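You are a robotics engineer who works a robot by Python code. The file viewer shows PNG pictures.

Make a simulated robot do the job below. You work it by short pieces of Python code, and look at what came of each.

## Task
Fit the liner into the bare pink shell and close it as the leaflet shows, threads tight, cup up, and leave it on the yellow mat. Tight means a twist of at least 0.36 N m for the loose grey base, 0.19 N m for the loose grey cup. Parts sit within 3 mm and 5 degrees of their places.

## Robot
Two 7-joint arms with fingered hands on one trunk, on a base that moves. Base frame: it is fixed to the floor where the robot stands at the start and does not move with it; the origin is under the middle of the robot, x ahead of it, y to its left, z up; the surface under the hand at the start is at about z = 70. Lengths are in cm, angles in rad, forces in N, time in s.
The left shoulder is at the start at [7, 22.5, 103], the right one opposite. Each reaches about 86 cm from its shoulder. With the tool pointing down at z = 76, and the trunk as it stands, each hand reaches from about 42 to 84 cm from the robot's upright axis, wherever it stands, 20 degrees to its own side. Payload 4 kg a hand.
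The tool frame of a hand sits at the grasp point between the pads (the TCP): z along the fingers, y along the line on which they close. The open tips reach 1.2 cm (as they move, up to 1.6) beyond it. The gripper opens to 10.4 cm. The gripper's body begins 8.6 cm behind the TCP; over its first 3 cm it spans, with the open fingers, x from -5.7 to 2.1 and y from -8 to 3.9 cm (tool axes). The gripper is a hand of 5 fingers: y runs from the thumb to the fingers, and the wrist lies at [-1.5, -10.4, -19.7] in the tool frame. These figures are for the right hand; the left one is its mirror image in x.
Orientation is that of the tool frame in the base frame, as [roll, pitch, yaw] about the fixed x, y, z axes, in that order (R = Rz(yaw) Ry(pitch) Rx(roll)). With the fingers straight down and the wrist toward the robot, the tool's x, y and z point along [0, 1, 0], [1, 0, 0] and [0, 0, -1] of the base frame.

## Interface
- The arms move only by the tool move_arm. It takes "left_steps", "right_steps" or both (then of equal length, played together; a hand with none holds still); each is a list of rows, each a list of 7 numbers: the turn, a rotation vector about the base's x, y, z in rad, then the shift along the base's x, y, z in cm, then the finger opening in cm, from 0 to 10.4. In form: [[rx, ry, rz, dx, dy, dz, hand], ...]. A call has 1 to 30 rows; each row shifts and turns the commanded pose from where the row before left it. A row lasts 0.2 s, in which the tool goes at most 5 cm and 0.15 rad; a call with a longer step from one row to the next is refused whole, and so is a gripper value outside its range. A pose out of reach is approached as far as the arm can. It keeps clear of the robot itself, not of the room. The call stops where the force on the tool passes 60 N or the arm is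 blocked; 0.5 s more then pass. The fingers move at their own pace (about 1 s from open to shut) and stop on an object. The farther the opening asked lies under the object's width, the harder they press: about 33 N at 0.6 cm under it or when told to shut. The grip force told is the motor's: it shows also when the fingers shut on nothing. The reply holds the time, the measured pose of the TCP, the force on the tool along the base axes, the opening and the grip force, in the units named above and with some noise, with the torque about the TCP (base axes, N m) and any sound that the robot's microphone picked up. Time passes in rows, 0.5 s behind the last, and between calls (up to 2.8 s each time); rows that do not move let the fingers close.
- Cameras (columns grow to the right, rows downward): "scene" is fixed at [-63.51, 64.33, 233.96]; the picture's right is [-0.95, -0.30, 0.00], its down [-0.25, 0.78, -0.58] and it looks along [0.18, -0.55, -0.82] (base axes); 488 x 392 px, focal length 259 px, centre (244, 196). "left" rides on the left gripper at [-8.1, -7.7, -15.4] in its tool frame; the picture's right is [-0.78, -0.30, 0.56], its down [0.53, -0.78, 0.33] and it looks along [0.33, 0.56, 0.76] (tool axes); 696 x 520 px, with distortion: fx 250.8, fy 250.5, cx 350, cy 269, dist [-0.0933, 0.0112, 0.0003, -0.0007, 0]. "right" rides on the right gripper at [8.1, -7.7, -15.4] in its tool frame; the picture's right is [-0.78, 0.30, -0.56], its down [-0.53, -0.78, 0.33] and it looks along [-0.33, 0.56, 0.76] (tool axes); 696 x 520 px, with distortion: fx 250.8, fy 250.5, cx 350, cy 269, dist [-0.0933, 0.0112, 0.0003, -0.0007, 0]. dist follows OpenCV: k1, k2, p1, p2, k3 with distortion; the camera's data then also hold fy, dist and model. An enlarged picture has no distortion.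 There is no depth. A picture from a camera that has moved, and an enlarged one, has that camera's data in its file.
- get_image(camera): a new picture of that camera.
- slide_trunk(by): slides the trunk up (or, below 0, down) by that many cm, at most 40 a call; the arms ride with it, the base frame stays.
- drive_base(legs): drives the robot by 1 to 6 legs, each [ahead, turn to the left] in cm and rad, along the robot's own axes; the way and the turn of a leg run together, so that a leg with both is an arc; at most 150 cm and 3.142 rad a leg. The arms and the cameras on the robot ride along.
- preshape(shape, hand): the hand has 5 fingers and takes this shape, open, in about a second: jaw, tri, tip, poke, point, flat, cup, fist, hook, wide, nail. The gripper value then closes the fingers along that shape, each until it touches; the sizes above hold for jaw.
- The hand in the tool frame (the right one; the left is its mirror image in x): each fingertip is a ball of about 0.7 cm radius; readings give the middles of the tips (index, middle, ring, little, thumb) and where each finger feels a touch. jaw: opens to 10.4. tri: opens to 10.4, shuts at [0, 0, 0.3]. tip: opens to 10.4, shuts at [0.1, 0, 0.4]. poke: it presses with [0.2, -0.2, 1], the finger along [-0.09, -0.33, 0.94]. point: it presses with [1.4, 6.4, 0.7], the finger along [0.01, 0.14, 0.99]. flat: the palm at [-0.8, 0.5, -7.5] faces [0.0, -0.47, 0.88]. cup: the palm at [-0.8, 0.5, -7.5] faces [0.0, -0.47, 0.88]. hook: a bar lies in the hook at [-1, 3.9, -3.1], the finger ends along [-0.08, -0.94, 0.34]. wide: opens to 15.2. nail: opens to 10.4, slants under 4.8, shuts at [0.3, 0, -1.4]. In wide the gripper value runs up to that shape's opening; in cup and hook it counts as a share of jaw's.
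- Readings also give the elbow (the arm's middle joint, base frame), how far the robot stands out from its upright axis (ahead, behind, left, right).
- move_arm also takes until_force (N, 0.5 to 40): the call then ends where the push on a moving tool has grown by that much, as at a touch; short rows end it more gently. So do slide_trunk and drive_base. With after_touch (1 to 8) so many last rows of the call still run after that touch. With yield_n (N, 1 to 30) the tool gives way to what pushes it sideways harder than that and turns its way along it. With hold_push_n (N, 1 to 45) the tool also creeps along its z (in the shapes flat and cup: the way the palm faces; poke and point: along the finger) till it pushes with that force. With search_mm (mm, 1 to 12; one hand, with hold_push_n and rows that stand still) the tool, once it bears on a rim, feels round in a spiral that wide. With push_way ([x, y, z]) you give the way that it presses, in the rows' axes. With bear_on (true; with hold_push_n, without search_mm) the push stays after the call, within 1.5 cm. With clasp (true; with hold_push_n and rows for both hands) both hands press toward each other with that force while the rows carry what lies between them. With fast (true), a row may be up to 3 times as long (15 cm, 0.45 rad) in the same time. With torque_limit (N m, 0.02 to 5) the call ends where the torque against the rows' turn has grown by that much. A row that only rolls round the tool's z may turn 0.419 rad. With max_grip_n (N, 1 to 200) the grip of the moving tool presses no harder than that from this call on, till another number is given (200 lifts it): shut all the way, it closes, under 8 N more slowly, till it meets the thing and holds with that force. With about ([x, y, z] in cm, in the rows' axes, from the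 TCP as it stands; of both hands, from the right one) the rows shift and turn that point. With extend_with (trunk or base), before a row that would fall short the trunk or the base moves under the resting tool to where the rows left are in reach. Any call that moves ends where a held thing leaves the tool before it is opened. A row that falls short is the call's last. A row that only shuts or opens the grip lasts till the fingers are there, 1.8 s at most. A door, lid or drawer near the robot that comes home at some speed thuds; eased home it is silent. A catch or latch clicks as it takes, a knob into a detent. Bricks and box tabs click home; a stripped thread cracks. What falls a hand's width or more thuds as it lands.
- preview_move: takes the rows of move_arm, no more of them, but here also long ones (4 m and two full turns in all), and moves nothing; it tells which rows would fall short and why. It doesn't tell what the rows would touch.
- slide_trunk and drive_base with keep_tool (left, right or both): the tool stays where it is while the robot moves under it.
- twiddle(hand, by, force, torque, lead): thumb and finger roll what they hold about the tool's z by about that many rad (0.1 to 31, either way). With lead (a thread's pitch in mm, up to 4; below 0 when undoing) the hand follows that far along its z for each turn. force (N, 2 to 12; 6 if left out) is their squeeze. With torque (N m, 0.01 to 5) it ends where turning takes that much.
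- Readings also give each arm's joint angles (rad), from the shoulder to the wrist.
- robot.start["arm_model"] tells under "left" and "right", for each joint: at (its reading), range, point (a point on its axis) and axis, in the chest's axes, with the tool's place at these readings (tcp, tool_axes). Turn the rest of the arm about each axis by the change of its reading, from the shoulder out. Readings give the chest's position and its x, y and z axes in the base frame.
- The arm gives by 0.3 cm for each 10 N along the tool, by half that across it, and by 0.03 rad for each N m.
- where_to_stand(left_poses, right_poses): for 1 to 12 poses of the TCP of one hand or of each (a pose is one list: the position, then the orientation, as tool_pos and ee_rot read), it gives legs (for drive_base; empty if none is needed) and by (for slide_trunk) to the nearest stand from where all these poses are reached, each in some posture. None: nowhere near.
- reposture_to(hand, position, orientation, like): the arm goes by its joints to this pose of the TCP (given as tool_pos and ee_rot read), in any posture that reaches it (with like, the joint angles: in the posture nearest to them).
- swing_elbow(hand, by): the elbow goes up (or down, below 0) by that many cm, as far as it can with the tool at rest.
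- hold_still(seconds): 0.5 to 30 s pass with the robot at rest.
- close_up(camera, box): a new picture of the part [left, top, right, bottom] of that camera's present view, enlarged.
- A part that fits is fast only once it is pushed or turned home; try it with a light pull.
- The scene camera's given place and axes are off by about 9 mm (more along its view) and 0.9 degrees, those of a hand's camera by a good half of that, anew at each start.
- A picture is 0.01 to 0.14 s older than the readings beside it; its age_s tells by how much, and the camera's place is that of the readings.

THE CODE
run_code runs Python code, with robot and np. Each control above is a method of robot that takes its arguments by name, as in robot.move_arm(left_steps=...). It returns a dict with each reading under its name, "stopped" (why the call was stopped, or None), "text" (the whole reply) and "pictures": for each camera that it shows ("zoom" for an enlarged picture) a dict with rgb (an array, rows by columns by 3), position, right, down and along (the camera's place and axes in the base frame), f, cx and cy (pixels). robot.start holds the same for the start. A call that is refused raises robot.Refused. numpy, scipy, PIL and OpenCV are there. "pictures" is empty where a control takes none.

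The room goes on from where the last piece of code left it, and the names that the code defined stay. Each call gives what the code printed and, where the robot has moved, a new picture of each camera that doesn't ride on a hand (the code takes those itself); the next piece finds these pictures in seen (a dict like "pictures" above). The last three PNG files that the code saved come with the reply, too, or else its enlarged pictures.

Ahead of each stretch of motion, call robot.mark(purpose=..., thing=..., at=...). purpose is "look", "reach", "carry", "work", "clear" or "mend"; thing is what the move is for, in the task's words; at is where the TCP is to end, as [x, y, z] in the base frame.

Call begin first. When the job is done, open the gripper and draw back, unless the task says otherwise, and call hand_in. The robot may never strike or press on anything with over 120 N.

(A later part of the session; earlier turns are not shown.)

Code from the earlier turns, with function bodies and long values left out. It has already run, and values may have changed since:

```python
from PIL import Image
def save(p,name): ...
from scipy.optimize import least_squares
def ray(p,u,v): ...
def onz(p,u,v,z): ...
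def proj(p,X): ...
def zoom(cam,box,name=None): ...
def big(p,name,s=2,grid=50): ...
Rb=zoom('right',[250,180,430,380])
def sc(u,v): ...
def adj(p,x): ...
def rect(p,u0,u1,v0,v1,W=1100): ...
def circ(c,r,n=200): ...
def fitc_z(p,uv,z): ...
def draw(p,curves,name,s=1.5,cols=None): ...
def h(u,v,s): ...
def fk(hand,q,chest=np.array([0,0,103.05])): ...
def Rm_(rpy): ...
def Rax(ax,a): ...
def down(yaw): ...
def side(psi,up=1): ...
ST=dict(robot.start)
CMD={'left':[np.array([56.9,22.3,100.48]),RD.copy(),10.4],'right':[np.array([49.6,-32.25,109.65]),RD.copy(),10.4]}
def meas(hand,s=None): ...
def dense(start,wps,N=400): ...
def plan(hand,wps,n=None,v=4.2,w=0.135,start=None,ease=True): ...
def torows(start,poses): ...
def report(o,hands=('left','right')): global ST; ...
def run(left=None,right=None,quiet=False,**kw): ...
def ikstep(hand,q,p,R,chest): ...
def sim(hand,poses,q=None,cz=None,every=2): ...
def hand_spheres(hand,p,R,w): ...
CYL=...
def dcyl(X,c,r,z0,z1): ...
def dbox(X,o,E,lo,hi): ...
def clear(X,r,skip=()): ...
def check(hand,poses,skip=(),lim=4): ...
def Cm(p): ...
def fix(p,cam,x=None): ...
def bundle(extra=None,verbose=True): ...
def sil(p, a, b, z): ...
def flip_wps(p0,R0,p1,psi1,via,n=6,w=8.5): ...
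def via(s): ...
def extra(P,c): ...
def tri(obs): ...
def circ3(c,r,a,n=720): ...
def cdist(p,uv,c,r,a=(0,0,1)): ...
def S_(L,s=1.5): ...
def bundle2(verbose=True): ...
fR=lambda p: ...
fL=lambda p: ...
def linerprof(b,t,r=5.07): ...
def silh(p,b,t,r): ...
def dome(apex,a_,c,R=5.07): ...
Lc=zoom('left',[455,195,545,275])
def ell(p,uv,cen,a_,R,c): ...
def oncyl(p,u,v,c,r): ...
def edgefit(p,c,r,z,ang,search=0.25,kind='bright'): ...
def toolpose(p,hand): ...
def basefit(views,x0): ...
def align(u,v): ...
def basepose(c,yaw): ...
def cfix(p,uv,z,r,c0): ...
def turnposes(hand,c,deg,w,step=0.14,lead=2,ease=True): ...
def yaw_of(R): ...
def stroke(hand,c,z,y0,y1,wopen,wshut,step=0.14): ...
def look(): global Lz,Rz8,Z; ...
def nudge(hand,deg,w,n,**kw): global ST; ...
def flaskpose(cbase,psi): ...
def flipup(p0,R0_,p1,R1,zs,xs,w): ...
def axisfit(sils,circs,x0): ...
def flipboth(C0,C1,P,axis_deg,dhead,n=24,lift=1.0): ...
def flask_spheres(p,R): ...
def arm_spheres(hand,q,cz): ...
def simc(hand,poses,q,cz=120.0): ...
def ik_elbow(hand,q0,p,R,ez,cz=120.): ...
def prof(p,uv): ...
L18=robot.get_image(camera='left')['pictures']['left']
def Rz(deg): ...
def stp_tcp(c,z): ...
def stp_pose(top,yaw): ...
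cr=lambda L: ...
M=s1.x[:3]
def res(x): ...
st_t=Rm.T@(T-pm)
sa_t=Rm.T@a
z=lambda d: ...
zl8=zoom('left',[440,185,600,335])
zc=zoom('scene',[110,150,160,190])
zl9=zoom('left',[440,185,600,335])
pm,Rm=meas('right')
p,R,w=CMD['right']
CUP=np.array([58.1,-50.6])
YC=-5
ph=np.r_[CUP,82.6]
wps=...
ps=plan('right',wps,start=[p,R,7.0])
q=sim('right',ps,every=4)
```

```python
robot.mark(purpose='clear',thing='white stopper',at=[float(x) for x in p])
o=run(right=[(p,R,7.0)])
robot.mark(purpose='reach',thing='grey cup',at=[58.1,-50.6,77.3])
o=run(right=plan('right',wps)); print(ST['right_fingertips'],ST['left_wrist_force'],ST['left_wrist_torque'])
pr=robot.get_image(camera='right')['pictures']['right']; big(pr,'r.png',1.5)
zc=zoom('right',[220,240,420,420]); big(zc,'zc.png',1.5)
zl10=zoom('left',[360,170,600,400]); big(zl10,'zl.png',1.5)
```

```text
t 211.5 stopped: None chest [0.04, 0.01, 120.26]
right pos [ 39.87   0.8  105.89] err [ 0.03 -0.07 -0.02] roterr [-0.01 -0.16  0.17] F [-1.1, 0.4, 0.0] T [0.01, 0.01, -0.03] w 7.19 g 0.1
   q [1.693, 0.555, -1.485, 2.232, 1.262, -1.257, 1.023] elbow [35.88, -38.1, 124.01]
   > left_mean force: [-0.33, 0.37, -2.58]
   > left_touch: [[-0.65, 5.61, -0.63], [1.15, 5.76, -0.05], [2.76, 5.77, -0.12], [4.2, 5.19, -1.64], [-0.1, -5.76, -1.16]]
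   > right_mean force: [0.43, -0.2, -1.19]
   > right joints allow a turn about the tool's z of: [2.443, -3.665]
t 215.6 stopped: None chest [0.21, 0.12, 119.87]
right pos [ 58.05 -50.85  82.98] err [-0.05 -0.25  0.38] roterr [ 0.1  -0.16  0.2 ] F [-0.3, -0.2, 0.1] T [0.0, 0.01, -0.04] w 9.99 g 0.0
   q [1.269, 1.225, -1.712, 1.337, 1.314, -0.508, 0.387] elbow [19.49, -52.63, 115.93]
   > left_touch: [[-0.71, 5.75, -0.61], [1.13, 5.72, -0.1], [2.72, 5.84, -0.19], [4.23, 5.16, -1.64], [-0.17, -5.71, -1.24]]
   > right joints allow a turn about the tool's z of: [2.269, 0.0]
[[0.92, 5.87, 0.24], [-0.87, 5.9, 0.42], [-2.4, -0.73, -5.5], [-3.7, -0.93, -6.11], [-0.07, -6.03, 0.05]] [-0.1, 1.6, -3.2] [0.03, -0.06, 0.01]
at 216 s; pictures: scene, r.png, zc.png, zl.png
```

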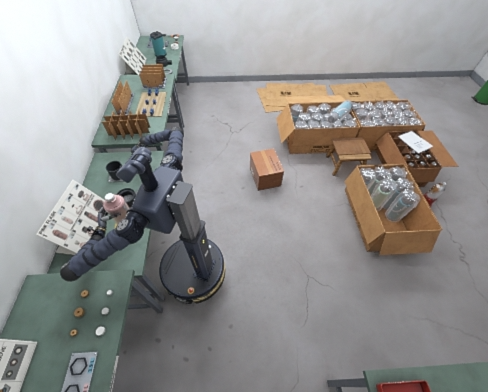

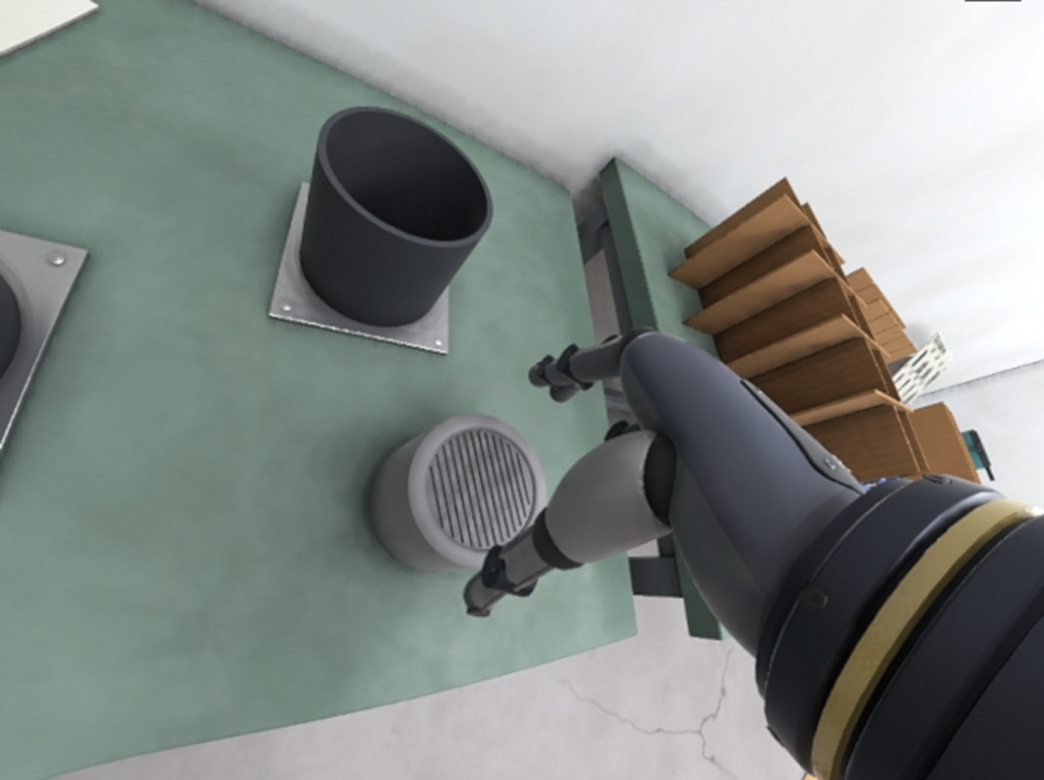

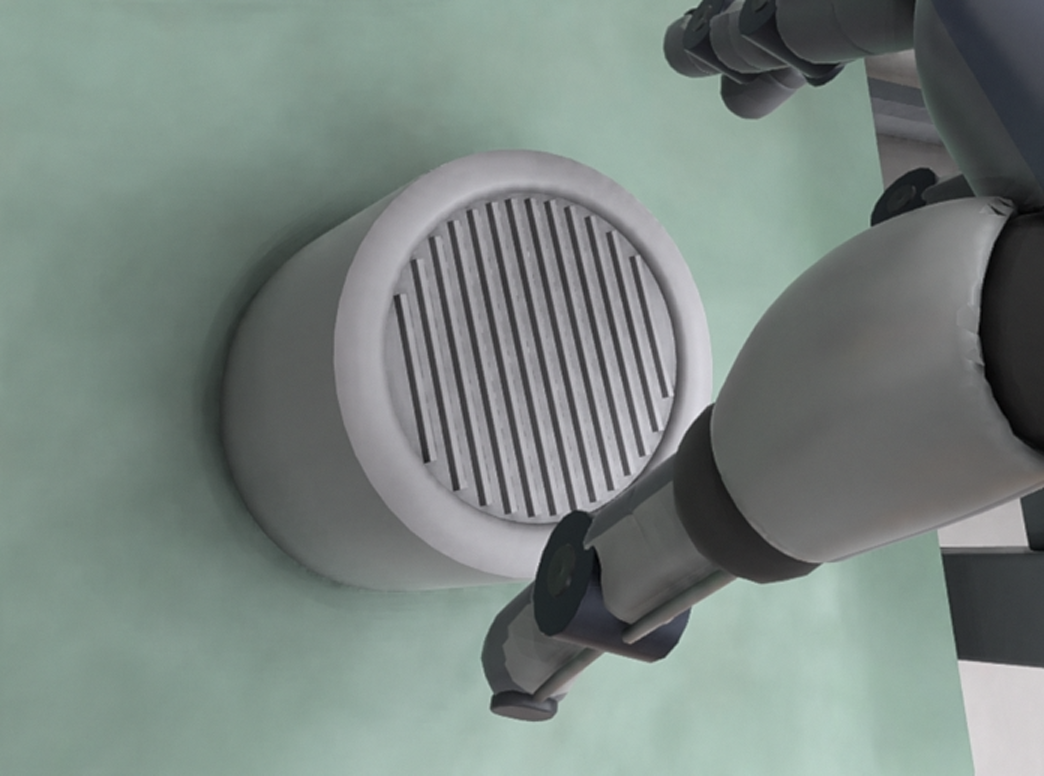

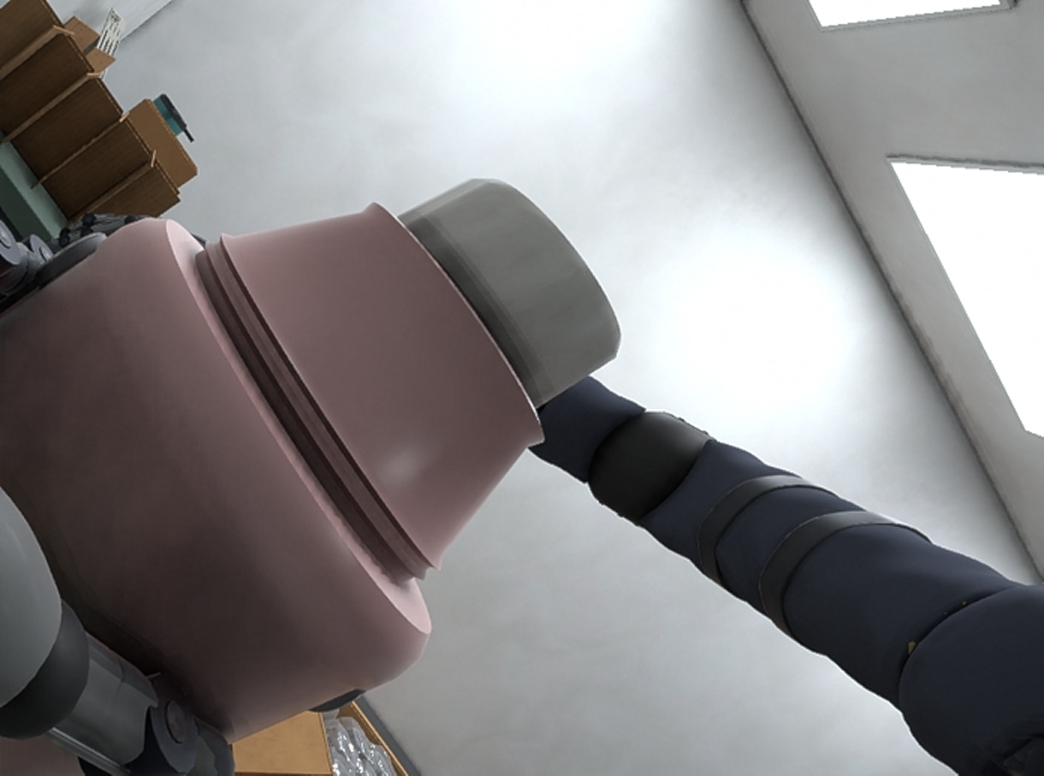

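```python
C_=fix(zc,'right')
ctop=S_([(334,350),(340,295),(362,238),(400,192),(450,161),(510,150),(570,159),(625,190),(672,243),(702,310),(712,375),(340,410),(365,470),(405,524),(455,561),(510,577)],1.5)
cbot=S_([(223,400),(228,350),(250,300),(290,257),(228,450),(252,510),(295,558),(340,582)],1.5)
print('bot',fitc_z(C_,cbot,70.15))
c0,rb,_=fitc_z(C_,cbot,70.15)
s=least_squares(lambda x: np.r_[cdist(C_,ctop,[x[0],x[1],x[2]],x[3]),cdist(C_,cbot,[x[0],x[1],70.15],x[4])],[58.1,-50.6,78.8,4.4,5],jac='3-point'); print(s.x,np.round(s.fun,2))
for z in (78.4,78.8,79.2,79.6): print(z,fitc_z(C_,ctop,z))
ZL10=fix(zl10,'left')
rimL=S_([(374,202),(395,220),(440,272),(480,328),(515,383),(538,422),(543,440)],1.5)
shL=S_([(167,219),(178,255),(215,330),(270,425),(330,515),(385,590),(420,628)],1.5)
thL=S_([(223,234),(240,275),(280,345),(330,425),(380,497),(420,550),(440,568)],1.5)
s1=least_squares(lambda x: cdist(ZL10,rimL,[x[0],0.62,x[1]],x[2]),[40,104,3.24],jac='3-point'); print('rim',s1.x,np.round(s1.fun,2))
for nm,L in(('shoulder',shL),('thread top',thL)):
    s1=least_squares(lambda x: cdist(ZL10,L,[x[0],0.62,x[1]],x[2]),[40,100,5],jac='3-point'); print(nm,s1.x,np.round(s1.fun,2))
```

```text
bot (array([ 58.21, -51.29]), np.float64(5.121626635547104), np.float64(0.02726544263471865))
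[ 58.2  -51.34  77.63   4.7    5.15] [-0.02 -0.    0.02  0.01  0.   -0.03 -0.   -0.01 -0.02 -0.01  0.03 -0.   -0.03 -0.    0.03  0.03 -0.02  0.05  0.05 -0.02 -0.02 -0.02 -0.01 -0.02]
78.4 (array([ 57.92, -51.01]), np.float64(4.530826704612903), np.float64(0.018200399747949243))
78.8 (array([ 57.78, -50.83]), np.float64(4.43945285472049), np.float64(0.01783334960390795))
79.2 (array([ 57.64, -50.65]), np.float64(4.348079004828756), np.float64(0.01746629945986697))
79.6 (array([ 57.51, -50.48]), np.float64(4.256705154936249), np.float64(0.01709924931582651))
rim [ 40.15 103.9    3.29] [ 0.    0.   -0.01  0.    0.02 -0.01  0.  ]
shoulder [40.12 99.9   5.69] [ 0.   -0.01 -0.    0.01 -0.    0.01 -0.  ]
thread top [ 40.12 100.06   7.21] [ 0.33 -0.01 -0.26 -0.32 -0.15  0.09  0.32]
at 216 s; pictures: none, as the robot has not moved
```

```python
cands=[]
for k,v in list(globals().items()):
    if isinstance(v,dict) and 'rgb' in v and 'position' in v:
        try:
            X=np.array([[58.2,-51.3,75.]]); d=X[0]-np.array(v['position'])
            if d@np.array(v['along'])<=0.3*np.linalg.norm(d): continue
            q=proj(v,X)[0]; H,W=np.asarray(v['rgb']).shape[:2]
            if 10<q[0]<W-10 and 10<q[1]<H-10: cands.append((k,np.round(v['position'],0),np.round(q),round(v['f']/np.linalg.norm(d),1)))
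        except Exception as e: pass
for c_ in cands: print(c_)
```

```text
('R0', array([ 42., -24., 125.]), array([342., 352.]), np.float64(4.2))
('S1', array([-64.,  64., 234.]), array([362., 134.]), np.float64(5.5))
('Rb', array([ 42., -24., 125.]), array([354., 438.]), np.float64(10.6))
('RbA', array([ 42., -24., 125.]), array([354., 432.]), np.float64(10.6))
('S1A', array([-64.,  64., 234.]), array([346., 145.]), np.float64(5.5))
('Sl', array([-64.,  64., 234.]), array([367., 141.]), np.float64(5.9))
('R1', array([ 51., -40.,  96.]), array([608., 300.]), np.float64(10.0))
('Z3', array([ 51., -40.,  96.]), array([334., 351.]), np.float64(27.1))
('pl', array([ 40.,  20., 102.]), array([328., 270.]), np.float64(3.2))
('L2', array([ 36.,  -0., 142.]), array([510., 165.]), np.float64(2.9))
('Lb2', array([ 36.,  -0., 142.]), array([535., 371.]), np.float64(5.2))
('pr', array([ 51., -42.,  98.]), array([310., 332.]), np.float64(9.7))
('L3_', array([ 42., -21., 139.]), array([494., 227.]), np.float64(3.4))
('Lc', array([ 42., -21., 139.]), array([296., 219.]), np.float64(20.8))
('L4', array([ 42., -21., 133.]), array([494., 215.]), np.float64(3.7))
('L5', array([ 42., -21., 120.]), array([487., 180.]), np.float64(4.5))
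('L6', array([ 42., -20., 126.]), array([489., 196.]), np.float64(4.1))
('L2f', array([ 36.,  -0., 143.]), array([513., 165.]), np.float64(2.9))
('L9', array([ 43., -20., 123.]), array([493., 189.]), np.float64(4.3))
('L10', array([ 43., -20., 118.]), array([489., 174.]), np.float64(4.5))
('L11', array([ 41., -16., 124.]), array([508., 168.]), np.float64(4.0))
('L14', array([ 48., -28., 123.]), array([642., 246.]), np.float64(4.6))
('L15', array([ 48.,  -9., 120.]), array([326., 264.]), np.float64(4.0))
('L16', array([ 31.,  39., 116.]), array([386., 366.]), np.float64(2.4))
('Z2_', array([-64.,  64., 234.]), array([378.,  97.]), np.float64(6.3))
('Lf', array([ 31.,  39., 116.]), array([274., 332.]), np.float64(7.2))
('Lff', array([ 41.,  20., 105.]), array([325., 269.]), np.float64(3.2))
('L17', array([51., 16., 84.]), array([566., 357.]), np.float64(3.7))
('L18', array([51., 10., 81.]), array([597., 358.]), np.float64(4.1))
('L19', array([ 41.,  20., 105.]), array([323., 269.]), np.float64(3.2))
('zl', array([ 41.,  20., 102.]), array([ 56., 176.]), np.float64(7.7))
('ZL', array([ 41.,  20., 102.]), array([ 61., 176.]), np.float64(7.7))
('zl6', array([ 41.,  20., 102.]), array([ 60., 180.]), np.float64(7.7))
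('ZL6', array([ 41.,  20., 102.]), array([ 65., 179.]), np.float64(7.7))
('zc', array([ 51., -42.,  98.]), array([327., 252.]), np.float64(26.2))
('zl10', array([ 41.,  20., 102.]), array([ 13., 224.]), np.float64(6.4))
('C_', array([ 51., -42.,  98.]), array([327., 243.]), np.float64(26.2))
('ZL10', array([ 41.,  20., 102.]), array([ 17., 223.]), np.float64(6.4))
at 216 s; pictures: none, as the robot has not moved
```

```python
def cupc(c,zt,rt,rb): return [circ3([*c,zt],rt,[0,0,1]),circ3([*c,70.15],rb,[0,0,1])]
def crop(p,curves,name,box,s=5):
    draw(p,curves,name,s); im=Image.open(name).crop([b*s for b in box]); im.save(name)
G=cupc((58.2,-51.33),77.63,4.7,5.15)+cupc((57.8,-50.83),78.8,4.44,5.0)
crop(fix(Rb,'right'),G,'a.png',(270,350,440,515))
crop(fix(Lc,'left'),G,'b.png',(150,70,450,370),3)
crop(fix(L18,'left'),G,'c.png',(550,310,650,410),8)
```

```text
at 216 s; pictures: a.png, b.png, c.png
```

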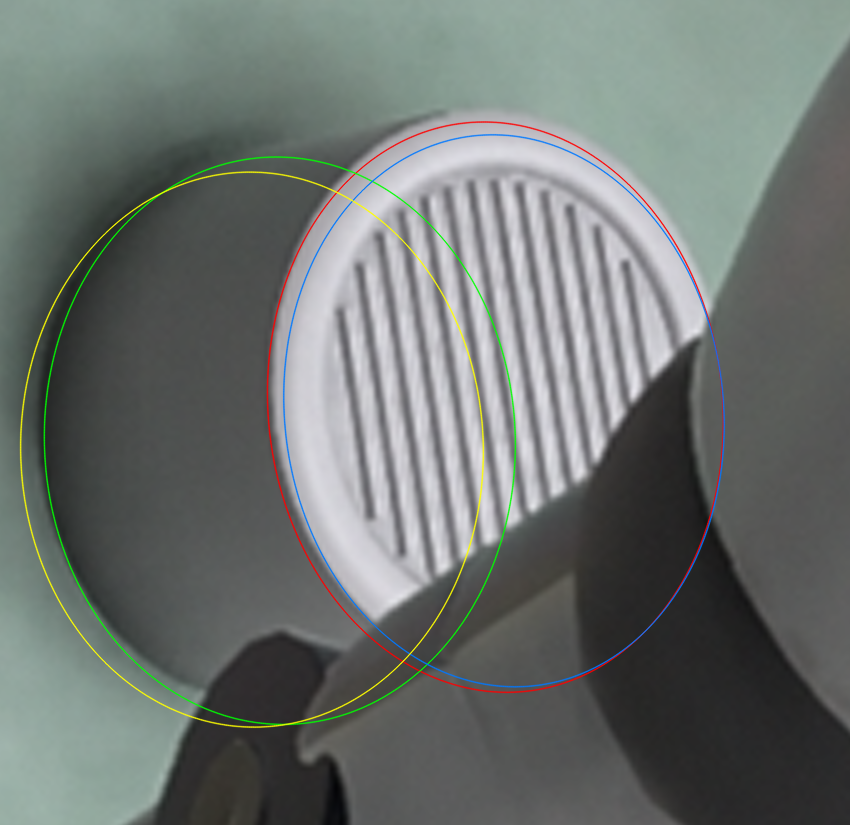

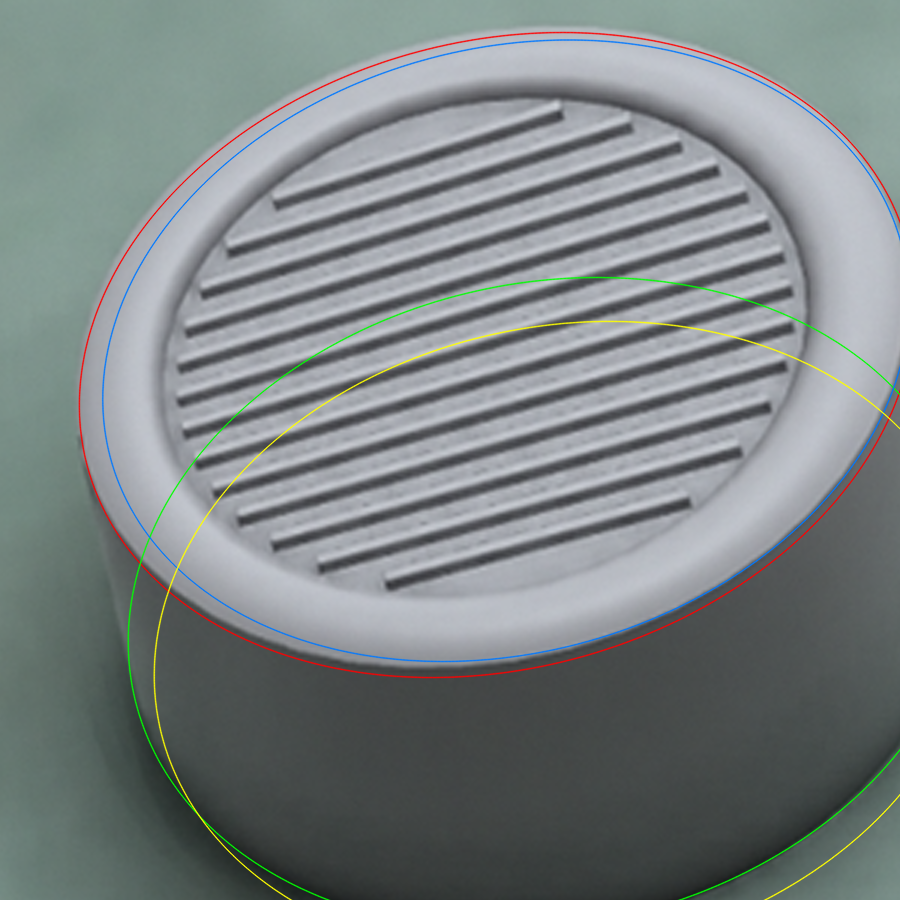

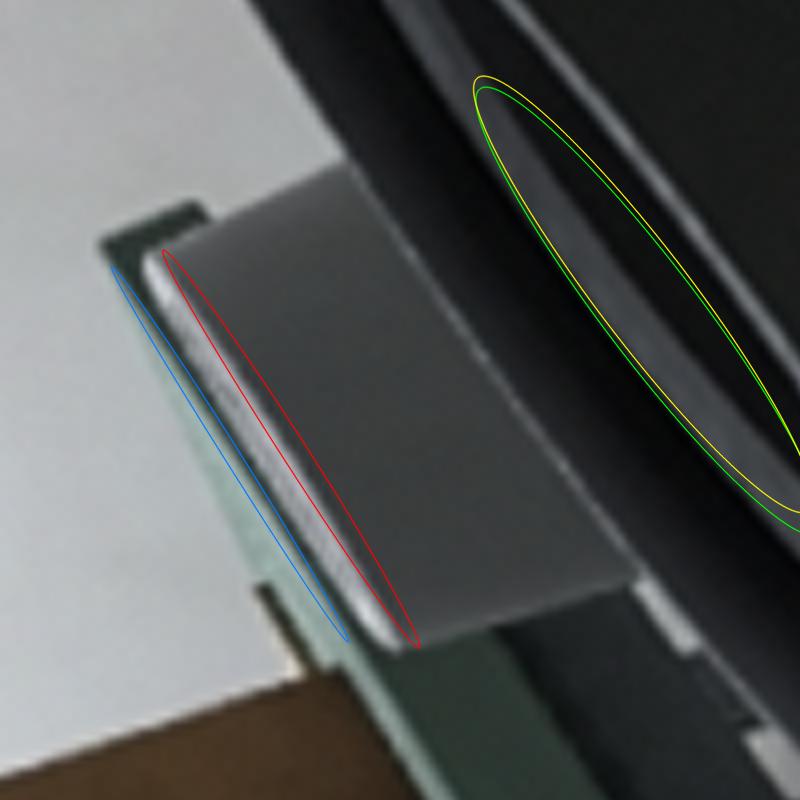

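```python
pm,Rm=meas('right'); CMD['right'][0]=pm.copy(); CMD['right'][1]=Rm.copy(); p,R,w=CMD['right']
CUP=np.array([58.18,-51.25]); pg=np.r_[CUP,76.7]; Rg=down(YC)
ps=[(np.r_[p[:2]+(CUP-p[:2])*0.6,82.0],Rg,10.4),(np.r_[CUP,80.3],Rg,10.4),(np.r_[CUP,78.6],Rg,10.4),(np.r_[CUP,77.3],Rg,10.4),(pg,Rg,10.4),(pg,Rg,10.4)]
robot.mark(purpose='reach',thing='grey cup',at=[float(x) for x in pg])
o=run(right=ps+[(pg,Rg,7.6)]*3,max_grip_n=16); print(ST['right_fingertips'])
CUP_TCP0=meas('right')
zc2=zoom('right',[230,220,450,420]); big(zc2,'zc.png',1.5)
```

```text
t 218.1 stopped: None chest [0.18, 0.16, 119.87]
right pos [ 58.24 -51.05  76.65] err [ 0.06  0.2  -0.05] roterr [-0.24 -0.13 -0.09] F [-0.6, 0.4, 3.2] T [0.02, 0.01, 0.03] w 9.39 g 15.8
   q [1.14, 1.127, -1.719, 1.192, 1.323, -0.374, 0.382] elbow [21.38, -51.56, 112.73]
   > left_mean force: [0.44, -0.01, -2.96]
   > left_touch: [[-0.72, 5.67, -0.56], [1.11, 5.65, 0.0], [2.78, 5.87, -0.15], [4.21, 5.2, -1.61], [-0.01, -5.73, -1.19]]
   > right_mean force: [-0.93, 0.25, 2.76]
   > right_touch: [[0.8, 4.65, -1.03], [-0.84, 4.68, 0.53], -, -, [0.26, -4.3, -1.57]]
   > right joints allow a turn about the tool's z of: [0.0, 0.0]
[[0.89, 5.4, 0.44], [-0.93, 5.17, 0.52], [-2.47, -0.69, -6.04], [-3.56, -0.64, -6.73], [-0.01, -5.29, 0.41]]
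at 218 s; pictures: scene, zc.png
```

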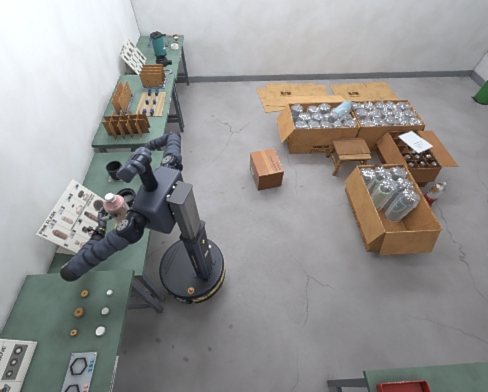

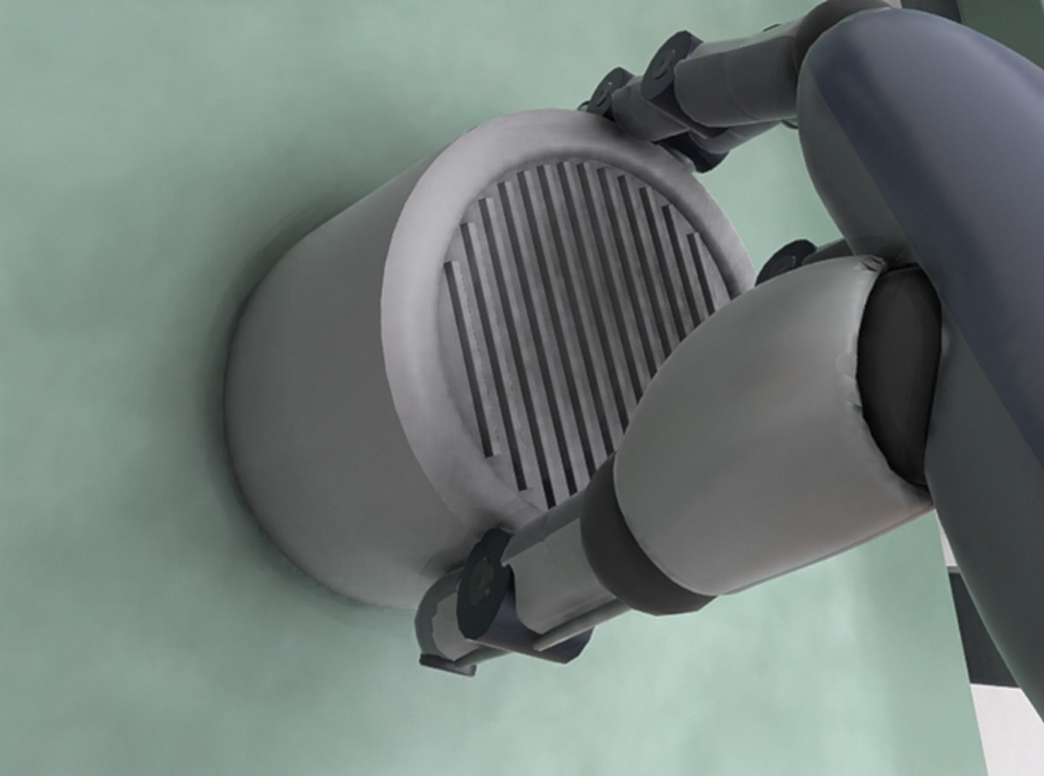

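```python
p,R,w=CMD['right']
robot.mark(purpose='carry',thing='grey cup',at=[40.05,0.6,107.5])
o=run(right=[(p+np.array([0,0,z]),R,w) for z in (0.4,1.1,2.0,2.6)]); print(ST['right_fingertips'])
zc3=zoom('right',[230,220,450,420]); big(zc3,'zc.png',1.5)
```

```text
t 219.3 stopped: None chest [0.22, 0.12, 119.86]
right pos [ 58.23 -51.03  79.11] err [ 0.05  0.22 -0.19] roterr [-0.18 -0.13 -0.26] F [-0.4, 0.5, 0.2] T [0.04, 0.01, -0.03] w 9.44 g 15.9
   q [1.178, 1.168, -1.698, 1.251, 1.307, -0.433, 0.389] elbow [20.23, -51.92, 114.13]
   > left_touch: [[-0.68, 5.79, -0.53], [1.06, 5.7, -0.02], [2.8, 5.85, -0.01], [4.14, 5.26, -1.66], [-0.16, -5.66, -1.23]]
   > right_touch: [[0.76, 4.73, -0.98], [-0.69, 4.67, 0.46], -, -, [0.06, -4.36, -1.5]]
   > right joints allow a turn about the tool's z of: [0.0, 0.0]
[[0.92, 5.5, 0.4], [-0.93, 5.17, 0.52], [-2.61, -0.54, -6.51], [-3.71, -0.5, -6.99], [-0.06, -5.22, 0.33]]
at 219 s; pictures: scene, zc.png
```

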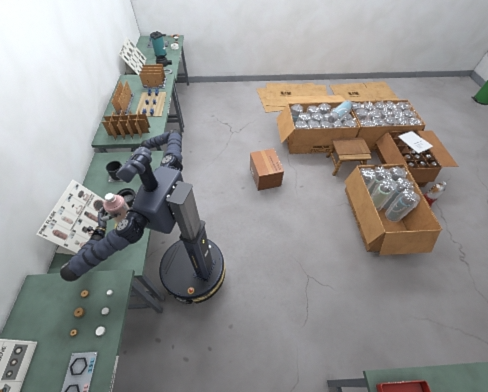

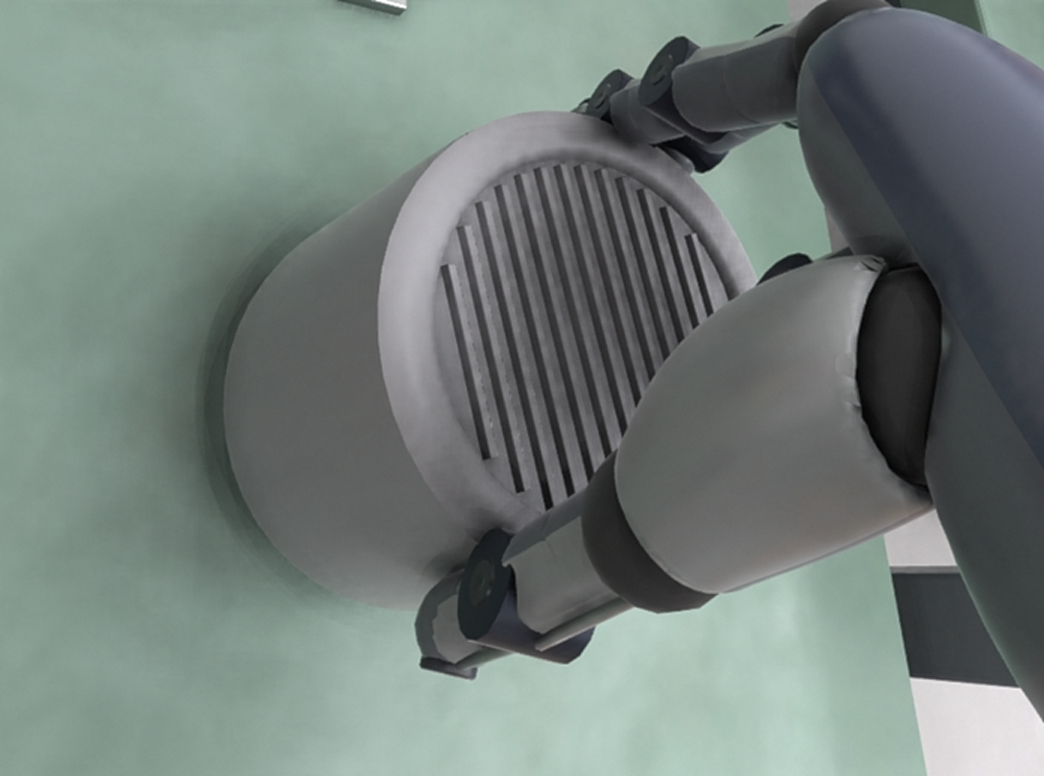

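```python
p0,R0c=CUP_TCP0
C2=fix(zc2,'right'); C3=fix(zc3,'right')
ctop2=S_([(381,310),(387,250),(412,190),(455,142),(510,114),(560,109),(600,116),(700,185),(740,240),(757,285),(390,385),(415,450),(455,508)],1.5)
cbot2=S_([(223,400),(228,345),(252,292),(290,250),(228,460),(252,520),(295,570),(345,598)],1.5)
s=least_squares(lambda x: np.r_[cdist(C_,ctop,[x[0],x[1],x[2]],x[3]),cdist(C_,cbot,[x[0],x[1],70.15],x[4]),cdist(C2,ctop2,[x[5],x[6],x[2]],x[3]),cdist(C2,cbot2,[x[5],x[6],70.15],x[4])],[58.1,-51.2,77.8,4.7,5.1,58.1,-51.2],jac='3-point'); print(s.x,np.round(s.fun,2))
cb_t=R0c.T@(np.array([s.x[5],s.x[6],70.12])-p0); ca_t=R0c.T@np.array([0,0,1.]); print(cb_t,ca_t)
MO=np.array([40.06,0.62]); Y0=160
def cup_pose(b,yaw):
    R=Rz(yaw-YC)@R0c; return np.asarray(b)-R@cb_t,R
p,R,w=CMD['right']
ph,Rh=cup_pose([*MO,107.6],Y0)
wps=[(np.array([57.5,-49,88.]),Rz(8)@R,w),(np.array([53,-34,106.]),Rz(65)@R,w),(np.array([45,-12,115.5]),Rz(130)@R,w),(ph+np.array([0.7,-1.8,0.8]),Rz(160)@R,w),(ph,Rh,w)]
ps=plan('right',wps); print(len(ps)); q=sim('right',ps,every=3); check('right',ps,skip=('cup',),lim=8)
print([ (i,round(float(min(dcyl((p_+R_@cb_t)[None],*CYL[k])[0] for k in('neck','flask'))-0),1)) for i,(p_,R_,w_) in enumerate(ps)][-9:])
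pt,_=cup_pose([*MO,100.8],Y0)
ps2=[(ph+(pt-ph)*u,Rh,w) for u in (0.5,1)]+[(*cup_pose([*MO,100.8],y),w) for y in np.arange(Y0,-91,-10)]
q2=sim('right',ps2,q=q,every=2)
print(robot.preview_move(right_steps=torows(CMD['right'],ps[2::3]+[ps[-1]]+ps2[1::2]))['text'])
```

```text
[ 58.06 -51.15  78.08   4.6    4.99  58.17 -51.35] [ 0.    0.02  0.03  0.02  0.   -0.03 -0.02 -0.02 -0.04 -0.02  0.02  0.02 -0.    0.02  0.05  0.04 -0.08  0.01  0.05  0.03 -0.09 -0.07 -0.03 -0.01 -0.01  0.01
 -0.   -0.02 -0.    0.01  0.03  0.    0.04 -0.02 -0.02 -0.04 -0.07 -0.03  0.04  0.02 -0.01  0.02  0.05  0.06  0.03]
[-0.27 -0.06  6.53] [-0.  0. -1.]
25
0 tcp [ 58.07 -50.89  81.08] q [ 1.21  1.2  -1.69  1.29  1.35 -0.47  0.32] elb [ 19.84 -52.53 114.81] wr [ 47.55 -51.75 100.8 ] e 0.000
3 tcp [ 57.04 -47.45  91.26] q [ 1.38  1.32 -1.6   1.48  1.56 -0.7  -0.03] elb [ 16.93 -53.96 117.87] wr [ 47.07 -50.9  110.98] e 0.000
6 tcp [ 55.41 -41.86  99.14] q [ 1.49  1.33 -1.5   1.56  1.8  -0.96 -0.43] elb [ 16.86 -54.03 119.21] wr [ 47.49 -48.84 118.86] e 0.000
9 tcp [ 53.43 -35.33 105.05] q [ 1.58  1.25 -1.43  1.59  1.96 -1.2  -0.67] elb [ 19.19 -53.21 120.22] wr [ 48.74 -44.8  124.77] e 0.000
12 tcp [ 51.11 -28.41 109.64] q [ 1.64  1.12 -1.38  1.61  2.1  -1.4  -0.84] elb [ 23.02 -51.36 121.39] wr [ 50.36 -38.94 129.36] e 0.000
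15 tcp [ 48.34 -20.75 113.57] q [ 1.69  0.94 -1.33  1.61  2.21 -1.55 -0.96] elb [ 27.88 -47.92 122.96] wr [ 51.64 -30.78 133.29] e 0.000
18 tcp [ 45.35 -12.91 115.48] q [ 1.72  0.71 -1.31  1.59  2.3  -1.66 -1.09] elb [ 32.86 -42.6  124.2 ] wr [ 52.21 -20.93 135.19] e 0.000
21 tcp [ 42.14  -5.13 115.27] q [ 1.71  0.46 -1.31  1.54  2.34 -1.74 -1.24] elb [ 37.01 -35.43 124.73] wr [ 51.53  -9.95 134.99] e 0.000
24 tcp [ 39.92   0.35 114.13] q [ 1.7   0.27 -1.32  1.48  2.34 -1.79 -1.37] elb [ 38.96 -29.36 124.63] wr [ 50.27  -1.93 133.83] e 0.000
right 25 rows; clearance {'neck': (6.8, 24)}
[(16, 16.4), (17, 14.2), (18, 11.5), (19, 8.8), (20, 6.1), (21, 3.6), (22, 2.1), (23, 1.7), (24, 1.2)]
0 tcp [ 39.92   0.35 110.73] q [ 1.64  0.28 -1.34  1.52  2.29 -1.74 -1.39] elb [ 39.08 -29.85 122.66] wr [ 50.27  -1.93 130.43] e 0.000
2 tcp [ 39.92   0.35 107.33] q [ 1.59  0.3  -1.37  1.55  2.24 -1.7  -1.42] elb [ 39.1  -30.23 120.77] wr [ 50.27  -1.93 127.03] e 0.000
4 tcp [ 39.83   0.42 107.33] q [ 1.59  0.41 -1.37  1.68  2.2  -1.49 -1.13] elb [ 38.05 -33.74 120.78] wr [ 48.78  -5.26 127.03] e 0.000
6 tcp [ 39.78   0.51 107.33] q [ 1.61  0.51 -1.4   1.82  2.11 -1.28 -0.8 ] elb [ 36.67 -36.92 121.51] wr [ 46.24  -7.89 127.03] e 0.000
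8 tcp [ 39.76   0.61 107.33] q [ 1.68  0.59 -1.46  1.96  1.96 -1.08 -0.41] elb [ 35.25 -39.32 123.08] wr [ 42.96  -9.49 127.03] e 0.000
10 tcp [ 39.77   0.71 107.33] q [ 1.77  0.63 -1.55  2.1   1.72 -0.96  0.09] elb [ 34.15 -40.46 125.47] wr [ 39.33  -9.87 127.03] e 0.000
12 tcp [ 39.82   0.81 107.33] q [ 1.87  0.62 -1.63  2.2   1.46 -0.98  0.65] elb [ 33.85 -39.98 127.94] wr [ 35.79  -8.99 127.03] e 0.000
14 tcp [ 39.9    0.88 107.33] q [ 1.93  0.54 -1.66  2.26  1.28 -1.14  1.16] elb [ 34.47 -37.82 129.96] wr [ 32.76  -6.95 127.03] e 0.000
16 tcp [ 40.     0.92 107.33] q [ 1.98  0.43 -1.67  2.26  1.24 -1.36  1.57] elb [ 35.44 -34.3  131.85] wr [ 30.62  -3.99 127.04] e 0.000
18 tcp [ 40.1    0.92 107.33] q [ 2.01  0.29 -1.68  2.21  1.31 -1.56  1.93] elb [ 36.18 -30.19 133.31] wr [ 29.61  -0.48 127.04] e 0.000
20 tcp [ 40.2    0.89 107.33] q [ 2.03  0.18 -1.69  2.11  1.44 -1.72  2.23] elb [ 36.55 -26.33 134.12] wr [ 29.86   3.16 127.04] e 0.000
22 tcp [ 40.29   0.82 107.33] q [ 2.05  0.08 -1.72  1.98  1.6  -1.82  2.51] elb [ 36.5  -23.16 134.73] wr [ 31.35   6.5  127.04] e 0.000
24 tcp [ 40.34   0.73 107.33] q [ 2.06  0.01 -1.77  1.83  1.78 -1.88  2.75] elb [ 36.25 -20.77 135.13] wr [ 33.89   9.12 127.04] e 0.000
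26 tcp [ 40.36   0.63 107.33] q [ 2.09 -0.05 -1.84  1.69  1.98 -1.89  2.98] elb [ 35.71 -19.03 135.83] wr [ 37.17  10.72 127.03] e 0.000
27 tcp [ 40.36   0.58 107.33] q [ 2.23 -0.12 -2.01  1.63  2.19 -1.77  3.  ] elb [ 33.16 -16.89 139.26] wr [ 38.97  11.07 127.03] e 0.000
every row is in reach
right fingertips at the last pose, as now bent (base frame): [[41.3, -4.8, 106.7], [39.5, -4.5, 106.7], [37.8, 1.3, 113.6], [36.8, 1.3, 114.2], [40.4, 6.0, 106.8]]
at 219 s; pictures: scene
```

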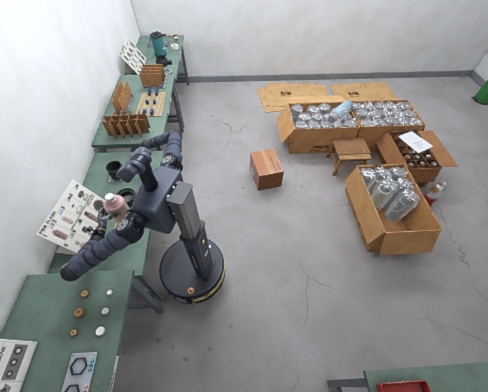

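```python
pl2,_=cup_pose([*MO,103.2],Y0)
wps=[(np.array([57.5,-49,88.]),Rz(8)@R,w),(np.array([53,-34,106.]),Rz(65)@R,w),(np.array([45,-12,115.5]),Rz(130)@R,w),(ph+np.array([0.7,-1.8,0.9]),Rz(160)@R,w),(ph+np.array([0,0,-0.3]),Rh,w),(pl2,Rh,w)]
ps=plan('right',wps)
ps=ps[:-1]+[((ps[-2][0]+ps[-1][0])/2,ps[-1][1],w),ps[-1]]
for p_,R_,w_ in ps[-11:]: print(np.round(p_+R_@cb_t-np.r_[MO,0],2),round(yaw_of(R_)))
print(len(ps))
```

```text
[  7.56 -18.69 107.98] 108
[  6.56 -16.03 108.63] 115
[  5.54 -13.39 108.95] 122
[  4.51 -10.79 108.96] 130
[  3.4   -8.16 108.91] 137
[  2.27  -5.52 108.79] 145
[  1.14  -2.85 108.6 ] 152
[  0.01  -0.02 107.41] 160
[  0.     0.   104.61] 160
[  0.     0.   103.91] 160
[  0.    0.  103.2] 160
27
at 219 s; pictures: none, as the robot has not moved
```

```python
tail=[(*cup_pose([MO[0]+dx,MO[1]+dy,z],y),w) for dx,dy,z,y in[(0.35,-0.9,108.3,157.5),(0.03,-0.1,107.5,160),(0,0,106.2,160),(0,0,104.8,160),(0,0,103.7,160),(0,0,103.2,160)]]
ps=ps[:-4]+tail; print(len(ps))
robot.mark(purpose='carry',thing='grey cup',at=[float(x) for x in cup_pose([*MO,100.8],160)[0]])
o=run(right=ps); print(ST['right_fingertips'],ST['left_wrist_force'])
zc4=zoom('right',[200,220,450,440]); big(zc4,'zc.png',1.5)
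zl11=zoom('left',[360,130,660,420]); big(zl11,'zl.png',1.5)
zs11=zoom('scene',[90,175,140,225]); big(zs11,'ss.png',1.5)
```

```text
29
t 225.5 stopped: None chest [-0.02, -0.07, 120.54]
right pos [ 40.09   0.48 109.59] err [ 0.17  0.13 -0.14] roterr [0.07 0.03 0.08] F [0.7, -0.1, 0.0] T [-0.01, 0.0, 0.0] w 9.46 g 16.0
   q [1.604, 0.286, -1.346, 1.536, 2.253, -1.731, -1.403] elbow [39.06, -30.25, 122.05]
   > left_touch: [[-0.69, 5.65, -0.48], [1.09, 5.71, 0.02], [2.73, 5.87, -0.15], [4.21, 5.23, -1.56], [-0.08, -5.76, -1.2]]
   > right_touch: [[0.8, 4.58, -0.97], [-0.79, 4.55, 0.51], -, -, [0.11, -4.34, -1.49]]
   > right joints allow a turn about the tool's z of: [4.538, -1.745]
[[0.84, 5.43, 0.4], [-0.96, 5.11, 0.5], [-2.48, -0.43, -6.48], [-3.71, -0.5, -6.99], [-0.05, -5.41, 0.31]] [0.4, 0.6, -2.6]
at 225 s; pictures: scene, zc.png, zl.png, ss.png
```

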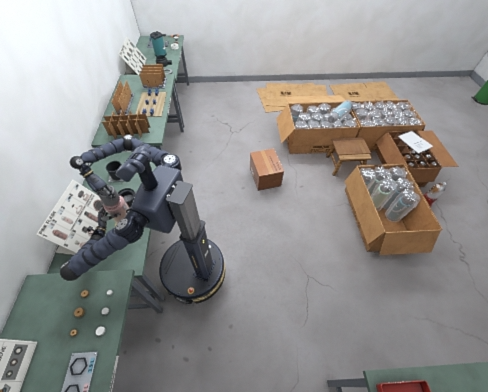

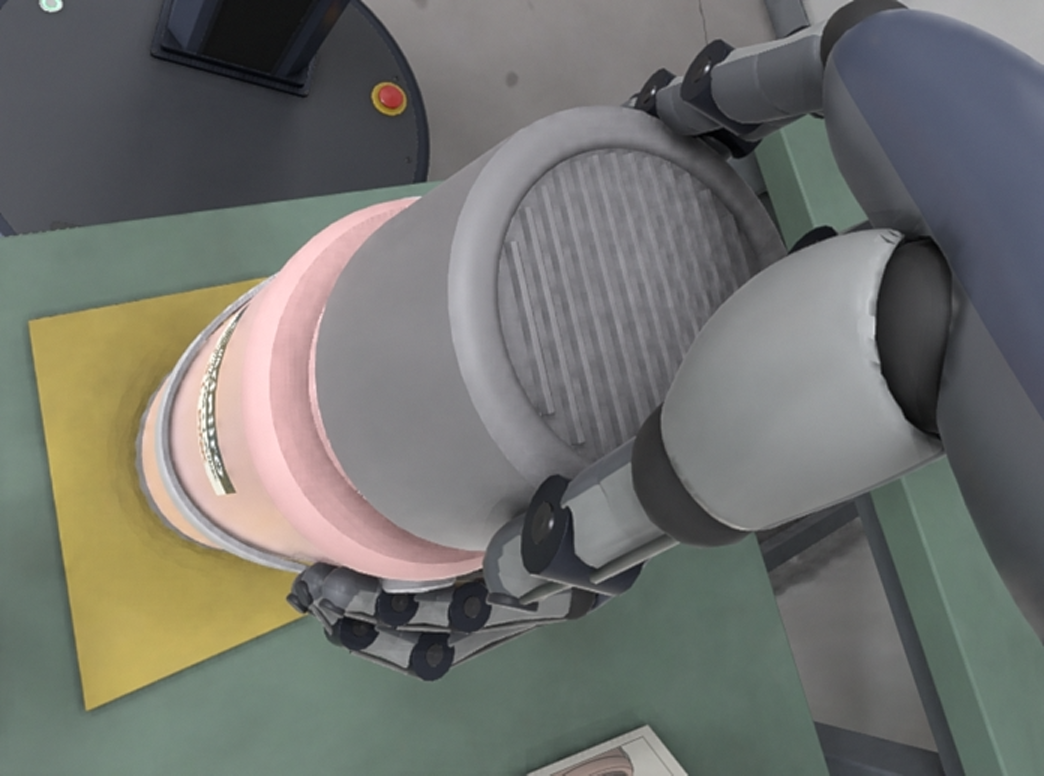

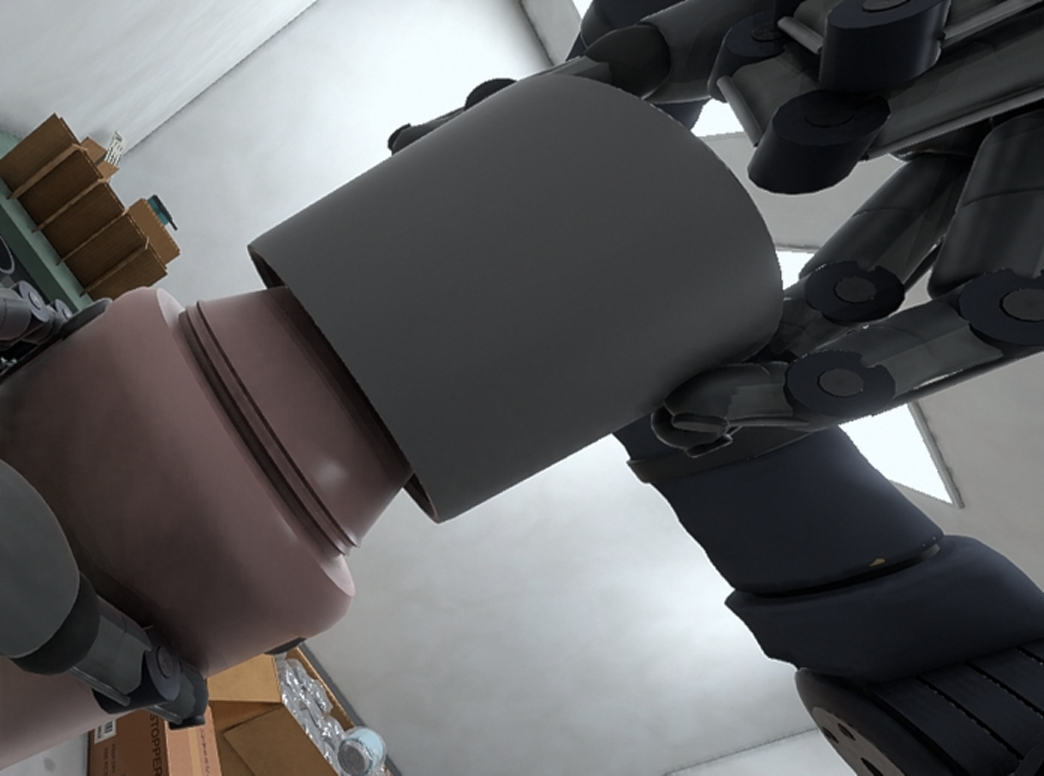

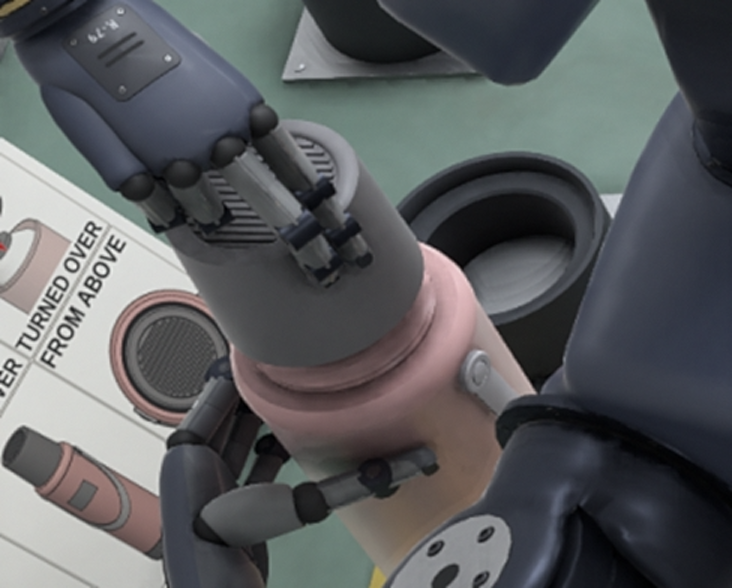

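```python
A=fix(zc4,'right'); B=fix(zl11,'left')
cbA=S_([(316,370),(320,320),(335,280),(362,244),(320,415),(338,462),(370,505),(415,535),(460,548)],1.5)
ctA=S_([(449,295),(455,240),(478,182),(515,136),(560,111),(600,106),(640,114),(740,175),(770,215),(786,252),(455,355),(480,420),(520,472)],1.5)
shA=S_([(270,380),(277,320),(298,268),(335,226),(277,435),(300,488),(340,532),(390,557),(440,566)],1.5)
cbB=S_([(247,247),(262,258),(290,288),(330,343),(370,402),(410,466),(432,503),(439,522)],1.5)
ctB=S_([(565,76),(620,89),(680,122),(735,175),(770,235),(782,290)],1.5)
shB=S_([(155,288),(163,315),(190,372),(235,448),(280,512),(320,565),(350,595)],1.5)
def res(x):
    Fc=x[:3]; cb=x[3:6]; a=np.array([x[6],x[7],1.]); a/=np.linalg.norm(a); rb,rt,rs,H=x[8:12]; sh=np.array([x[12],0,x[13]])
    return np.r_[cdist(A,cbA,cb,rb,a),cdist(A,ctA,cb+a*H,rt,a),cdist(A,shA,Fc,rs),cdist(B,cbB,cb+sh,rb,a),0.3*np.array(cdist(B,ctB,cb+sh+a*H,rt,a)),cdist(B,shB,Fc+sh,rs),0.1*sh[[0,2]]]
so=least_squares(res,[40.06,0.62,99.9,40.1,0.6,103.1,0,0,5.0,4.6,5.69,7.9,0,0],x_scale=[1,1,1,1,1,1,.1,.1,1,1,1,1,1,1],jac='3-point'); print(so.x); print(np.round(so.fun,2))
J=so.jac; print(np.sqrt(np.diag(np.linalg.inv(J.T@J)))*0.03)
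pm,Rm=meas('right'); print('cup bottom by hand',pm+Rm@cb_t,Rm@ca_t)
x=so.x; a=np.array([x[6],x[7],1.]); sh=np.array([x[12],0,x[13]])
draw(A,[circ3(x[:3],x[10],[0,0,1]),circ3(x[3:6],x[8],a),circ3(x[3:6]+a*x[11],x[9],a),circ3([x[0],x[1],70.3],6.0,[0,0,1]),circ3([x[0],x[1],100.85],4.62,[0,0,1])],'d.png')
SS=fix(zs11,'scene'); draw(SS,[circ3(x[:3],x[10],[0,0,1]),circ3(x[3:6],x[8],a),circ3(x[3:6]+a*x[11],x[9],a)],'e.png')
```

```text
[ 39.94   0.85  99.91  40.27   0.57 102.82  -0.    -0.01   5.05   4.68   5.88   7.93   0.07   0.03]
[-0.03  0.01  0.02 -0.01  0.01  0.01  0.02 -0.01 -0.02  0.   -0.01 -0.03  0.    0.02 -0.01 -0.08  0.01  0.04 -0.    0.04  0.03 -0.02 -0.06 -0.03  0.04  0.05
 -0.02  0.02  0.03 -0.01 -0.    0.05  0.03 -0.03 -0.01  0.01  0.03  0.01 -0.02  0.03  0.   -0.01 -0.02 -0.01 -0.01 -0.    0.03  0.06  0.06  0.   -0.02 -0.11
  0.01  0.  ]
[0.03 0.04 0.06 0.02 0.04 0.06 0.   0.01 0.03 0.04 0.04 0.07 0.05 0.06]
cup bottom by hand [ 40.23   0.76 103.06] [ 0. -0.  1.]
at 225 s; pictures: d.png, e.png
```

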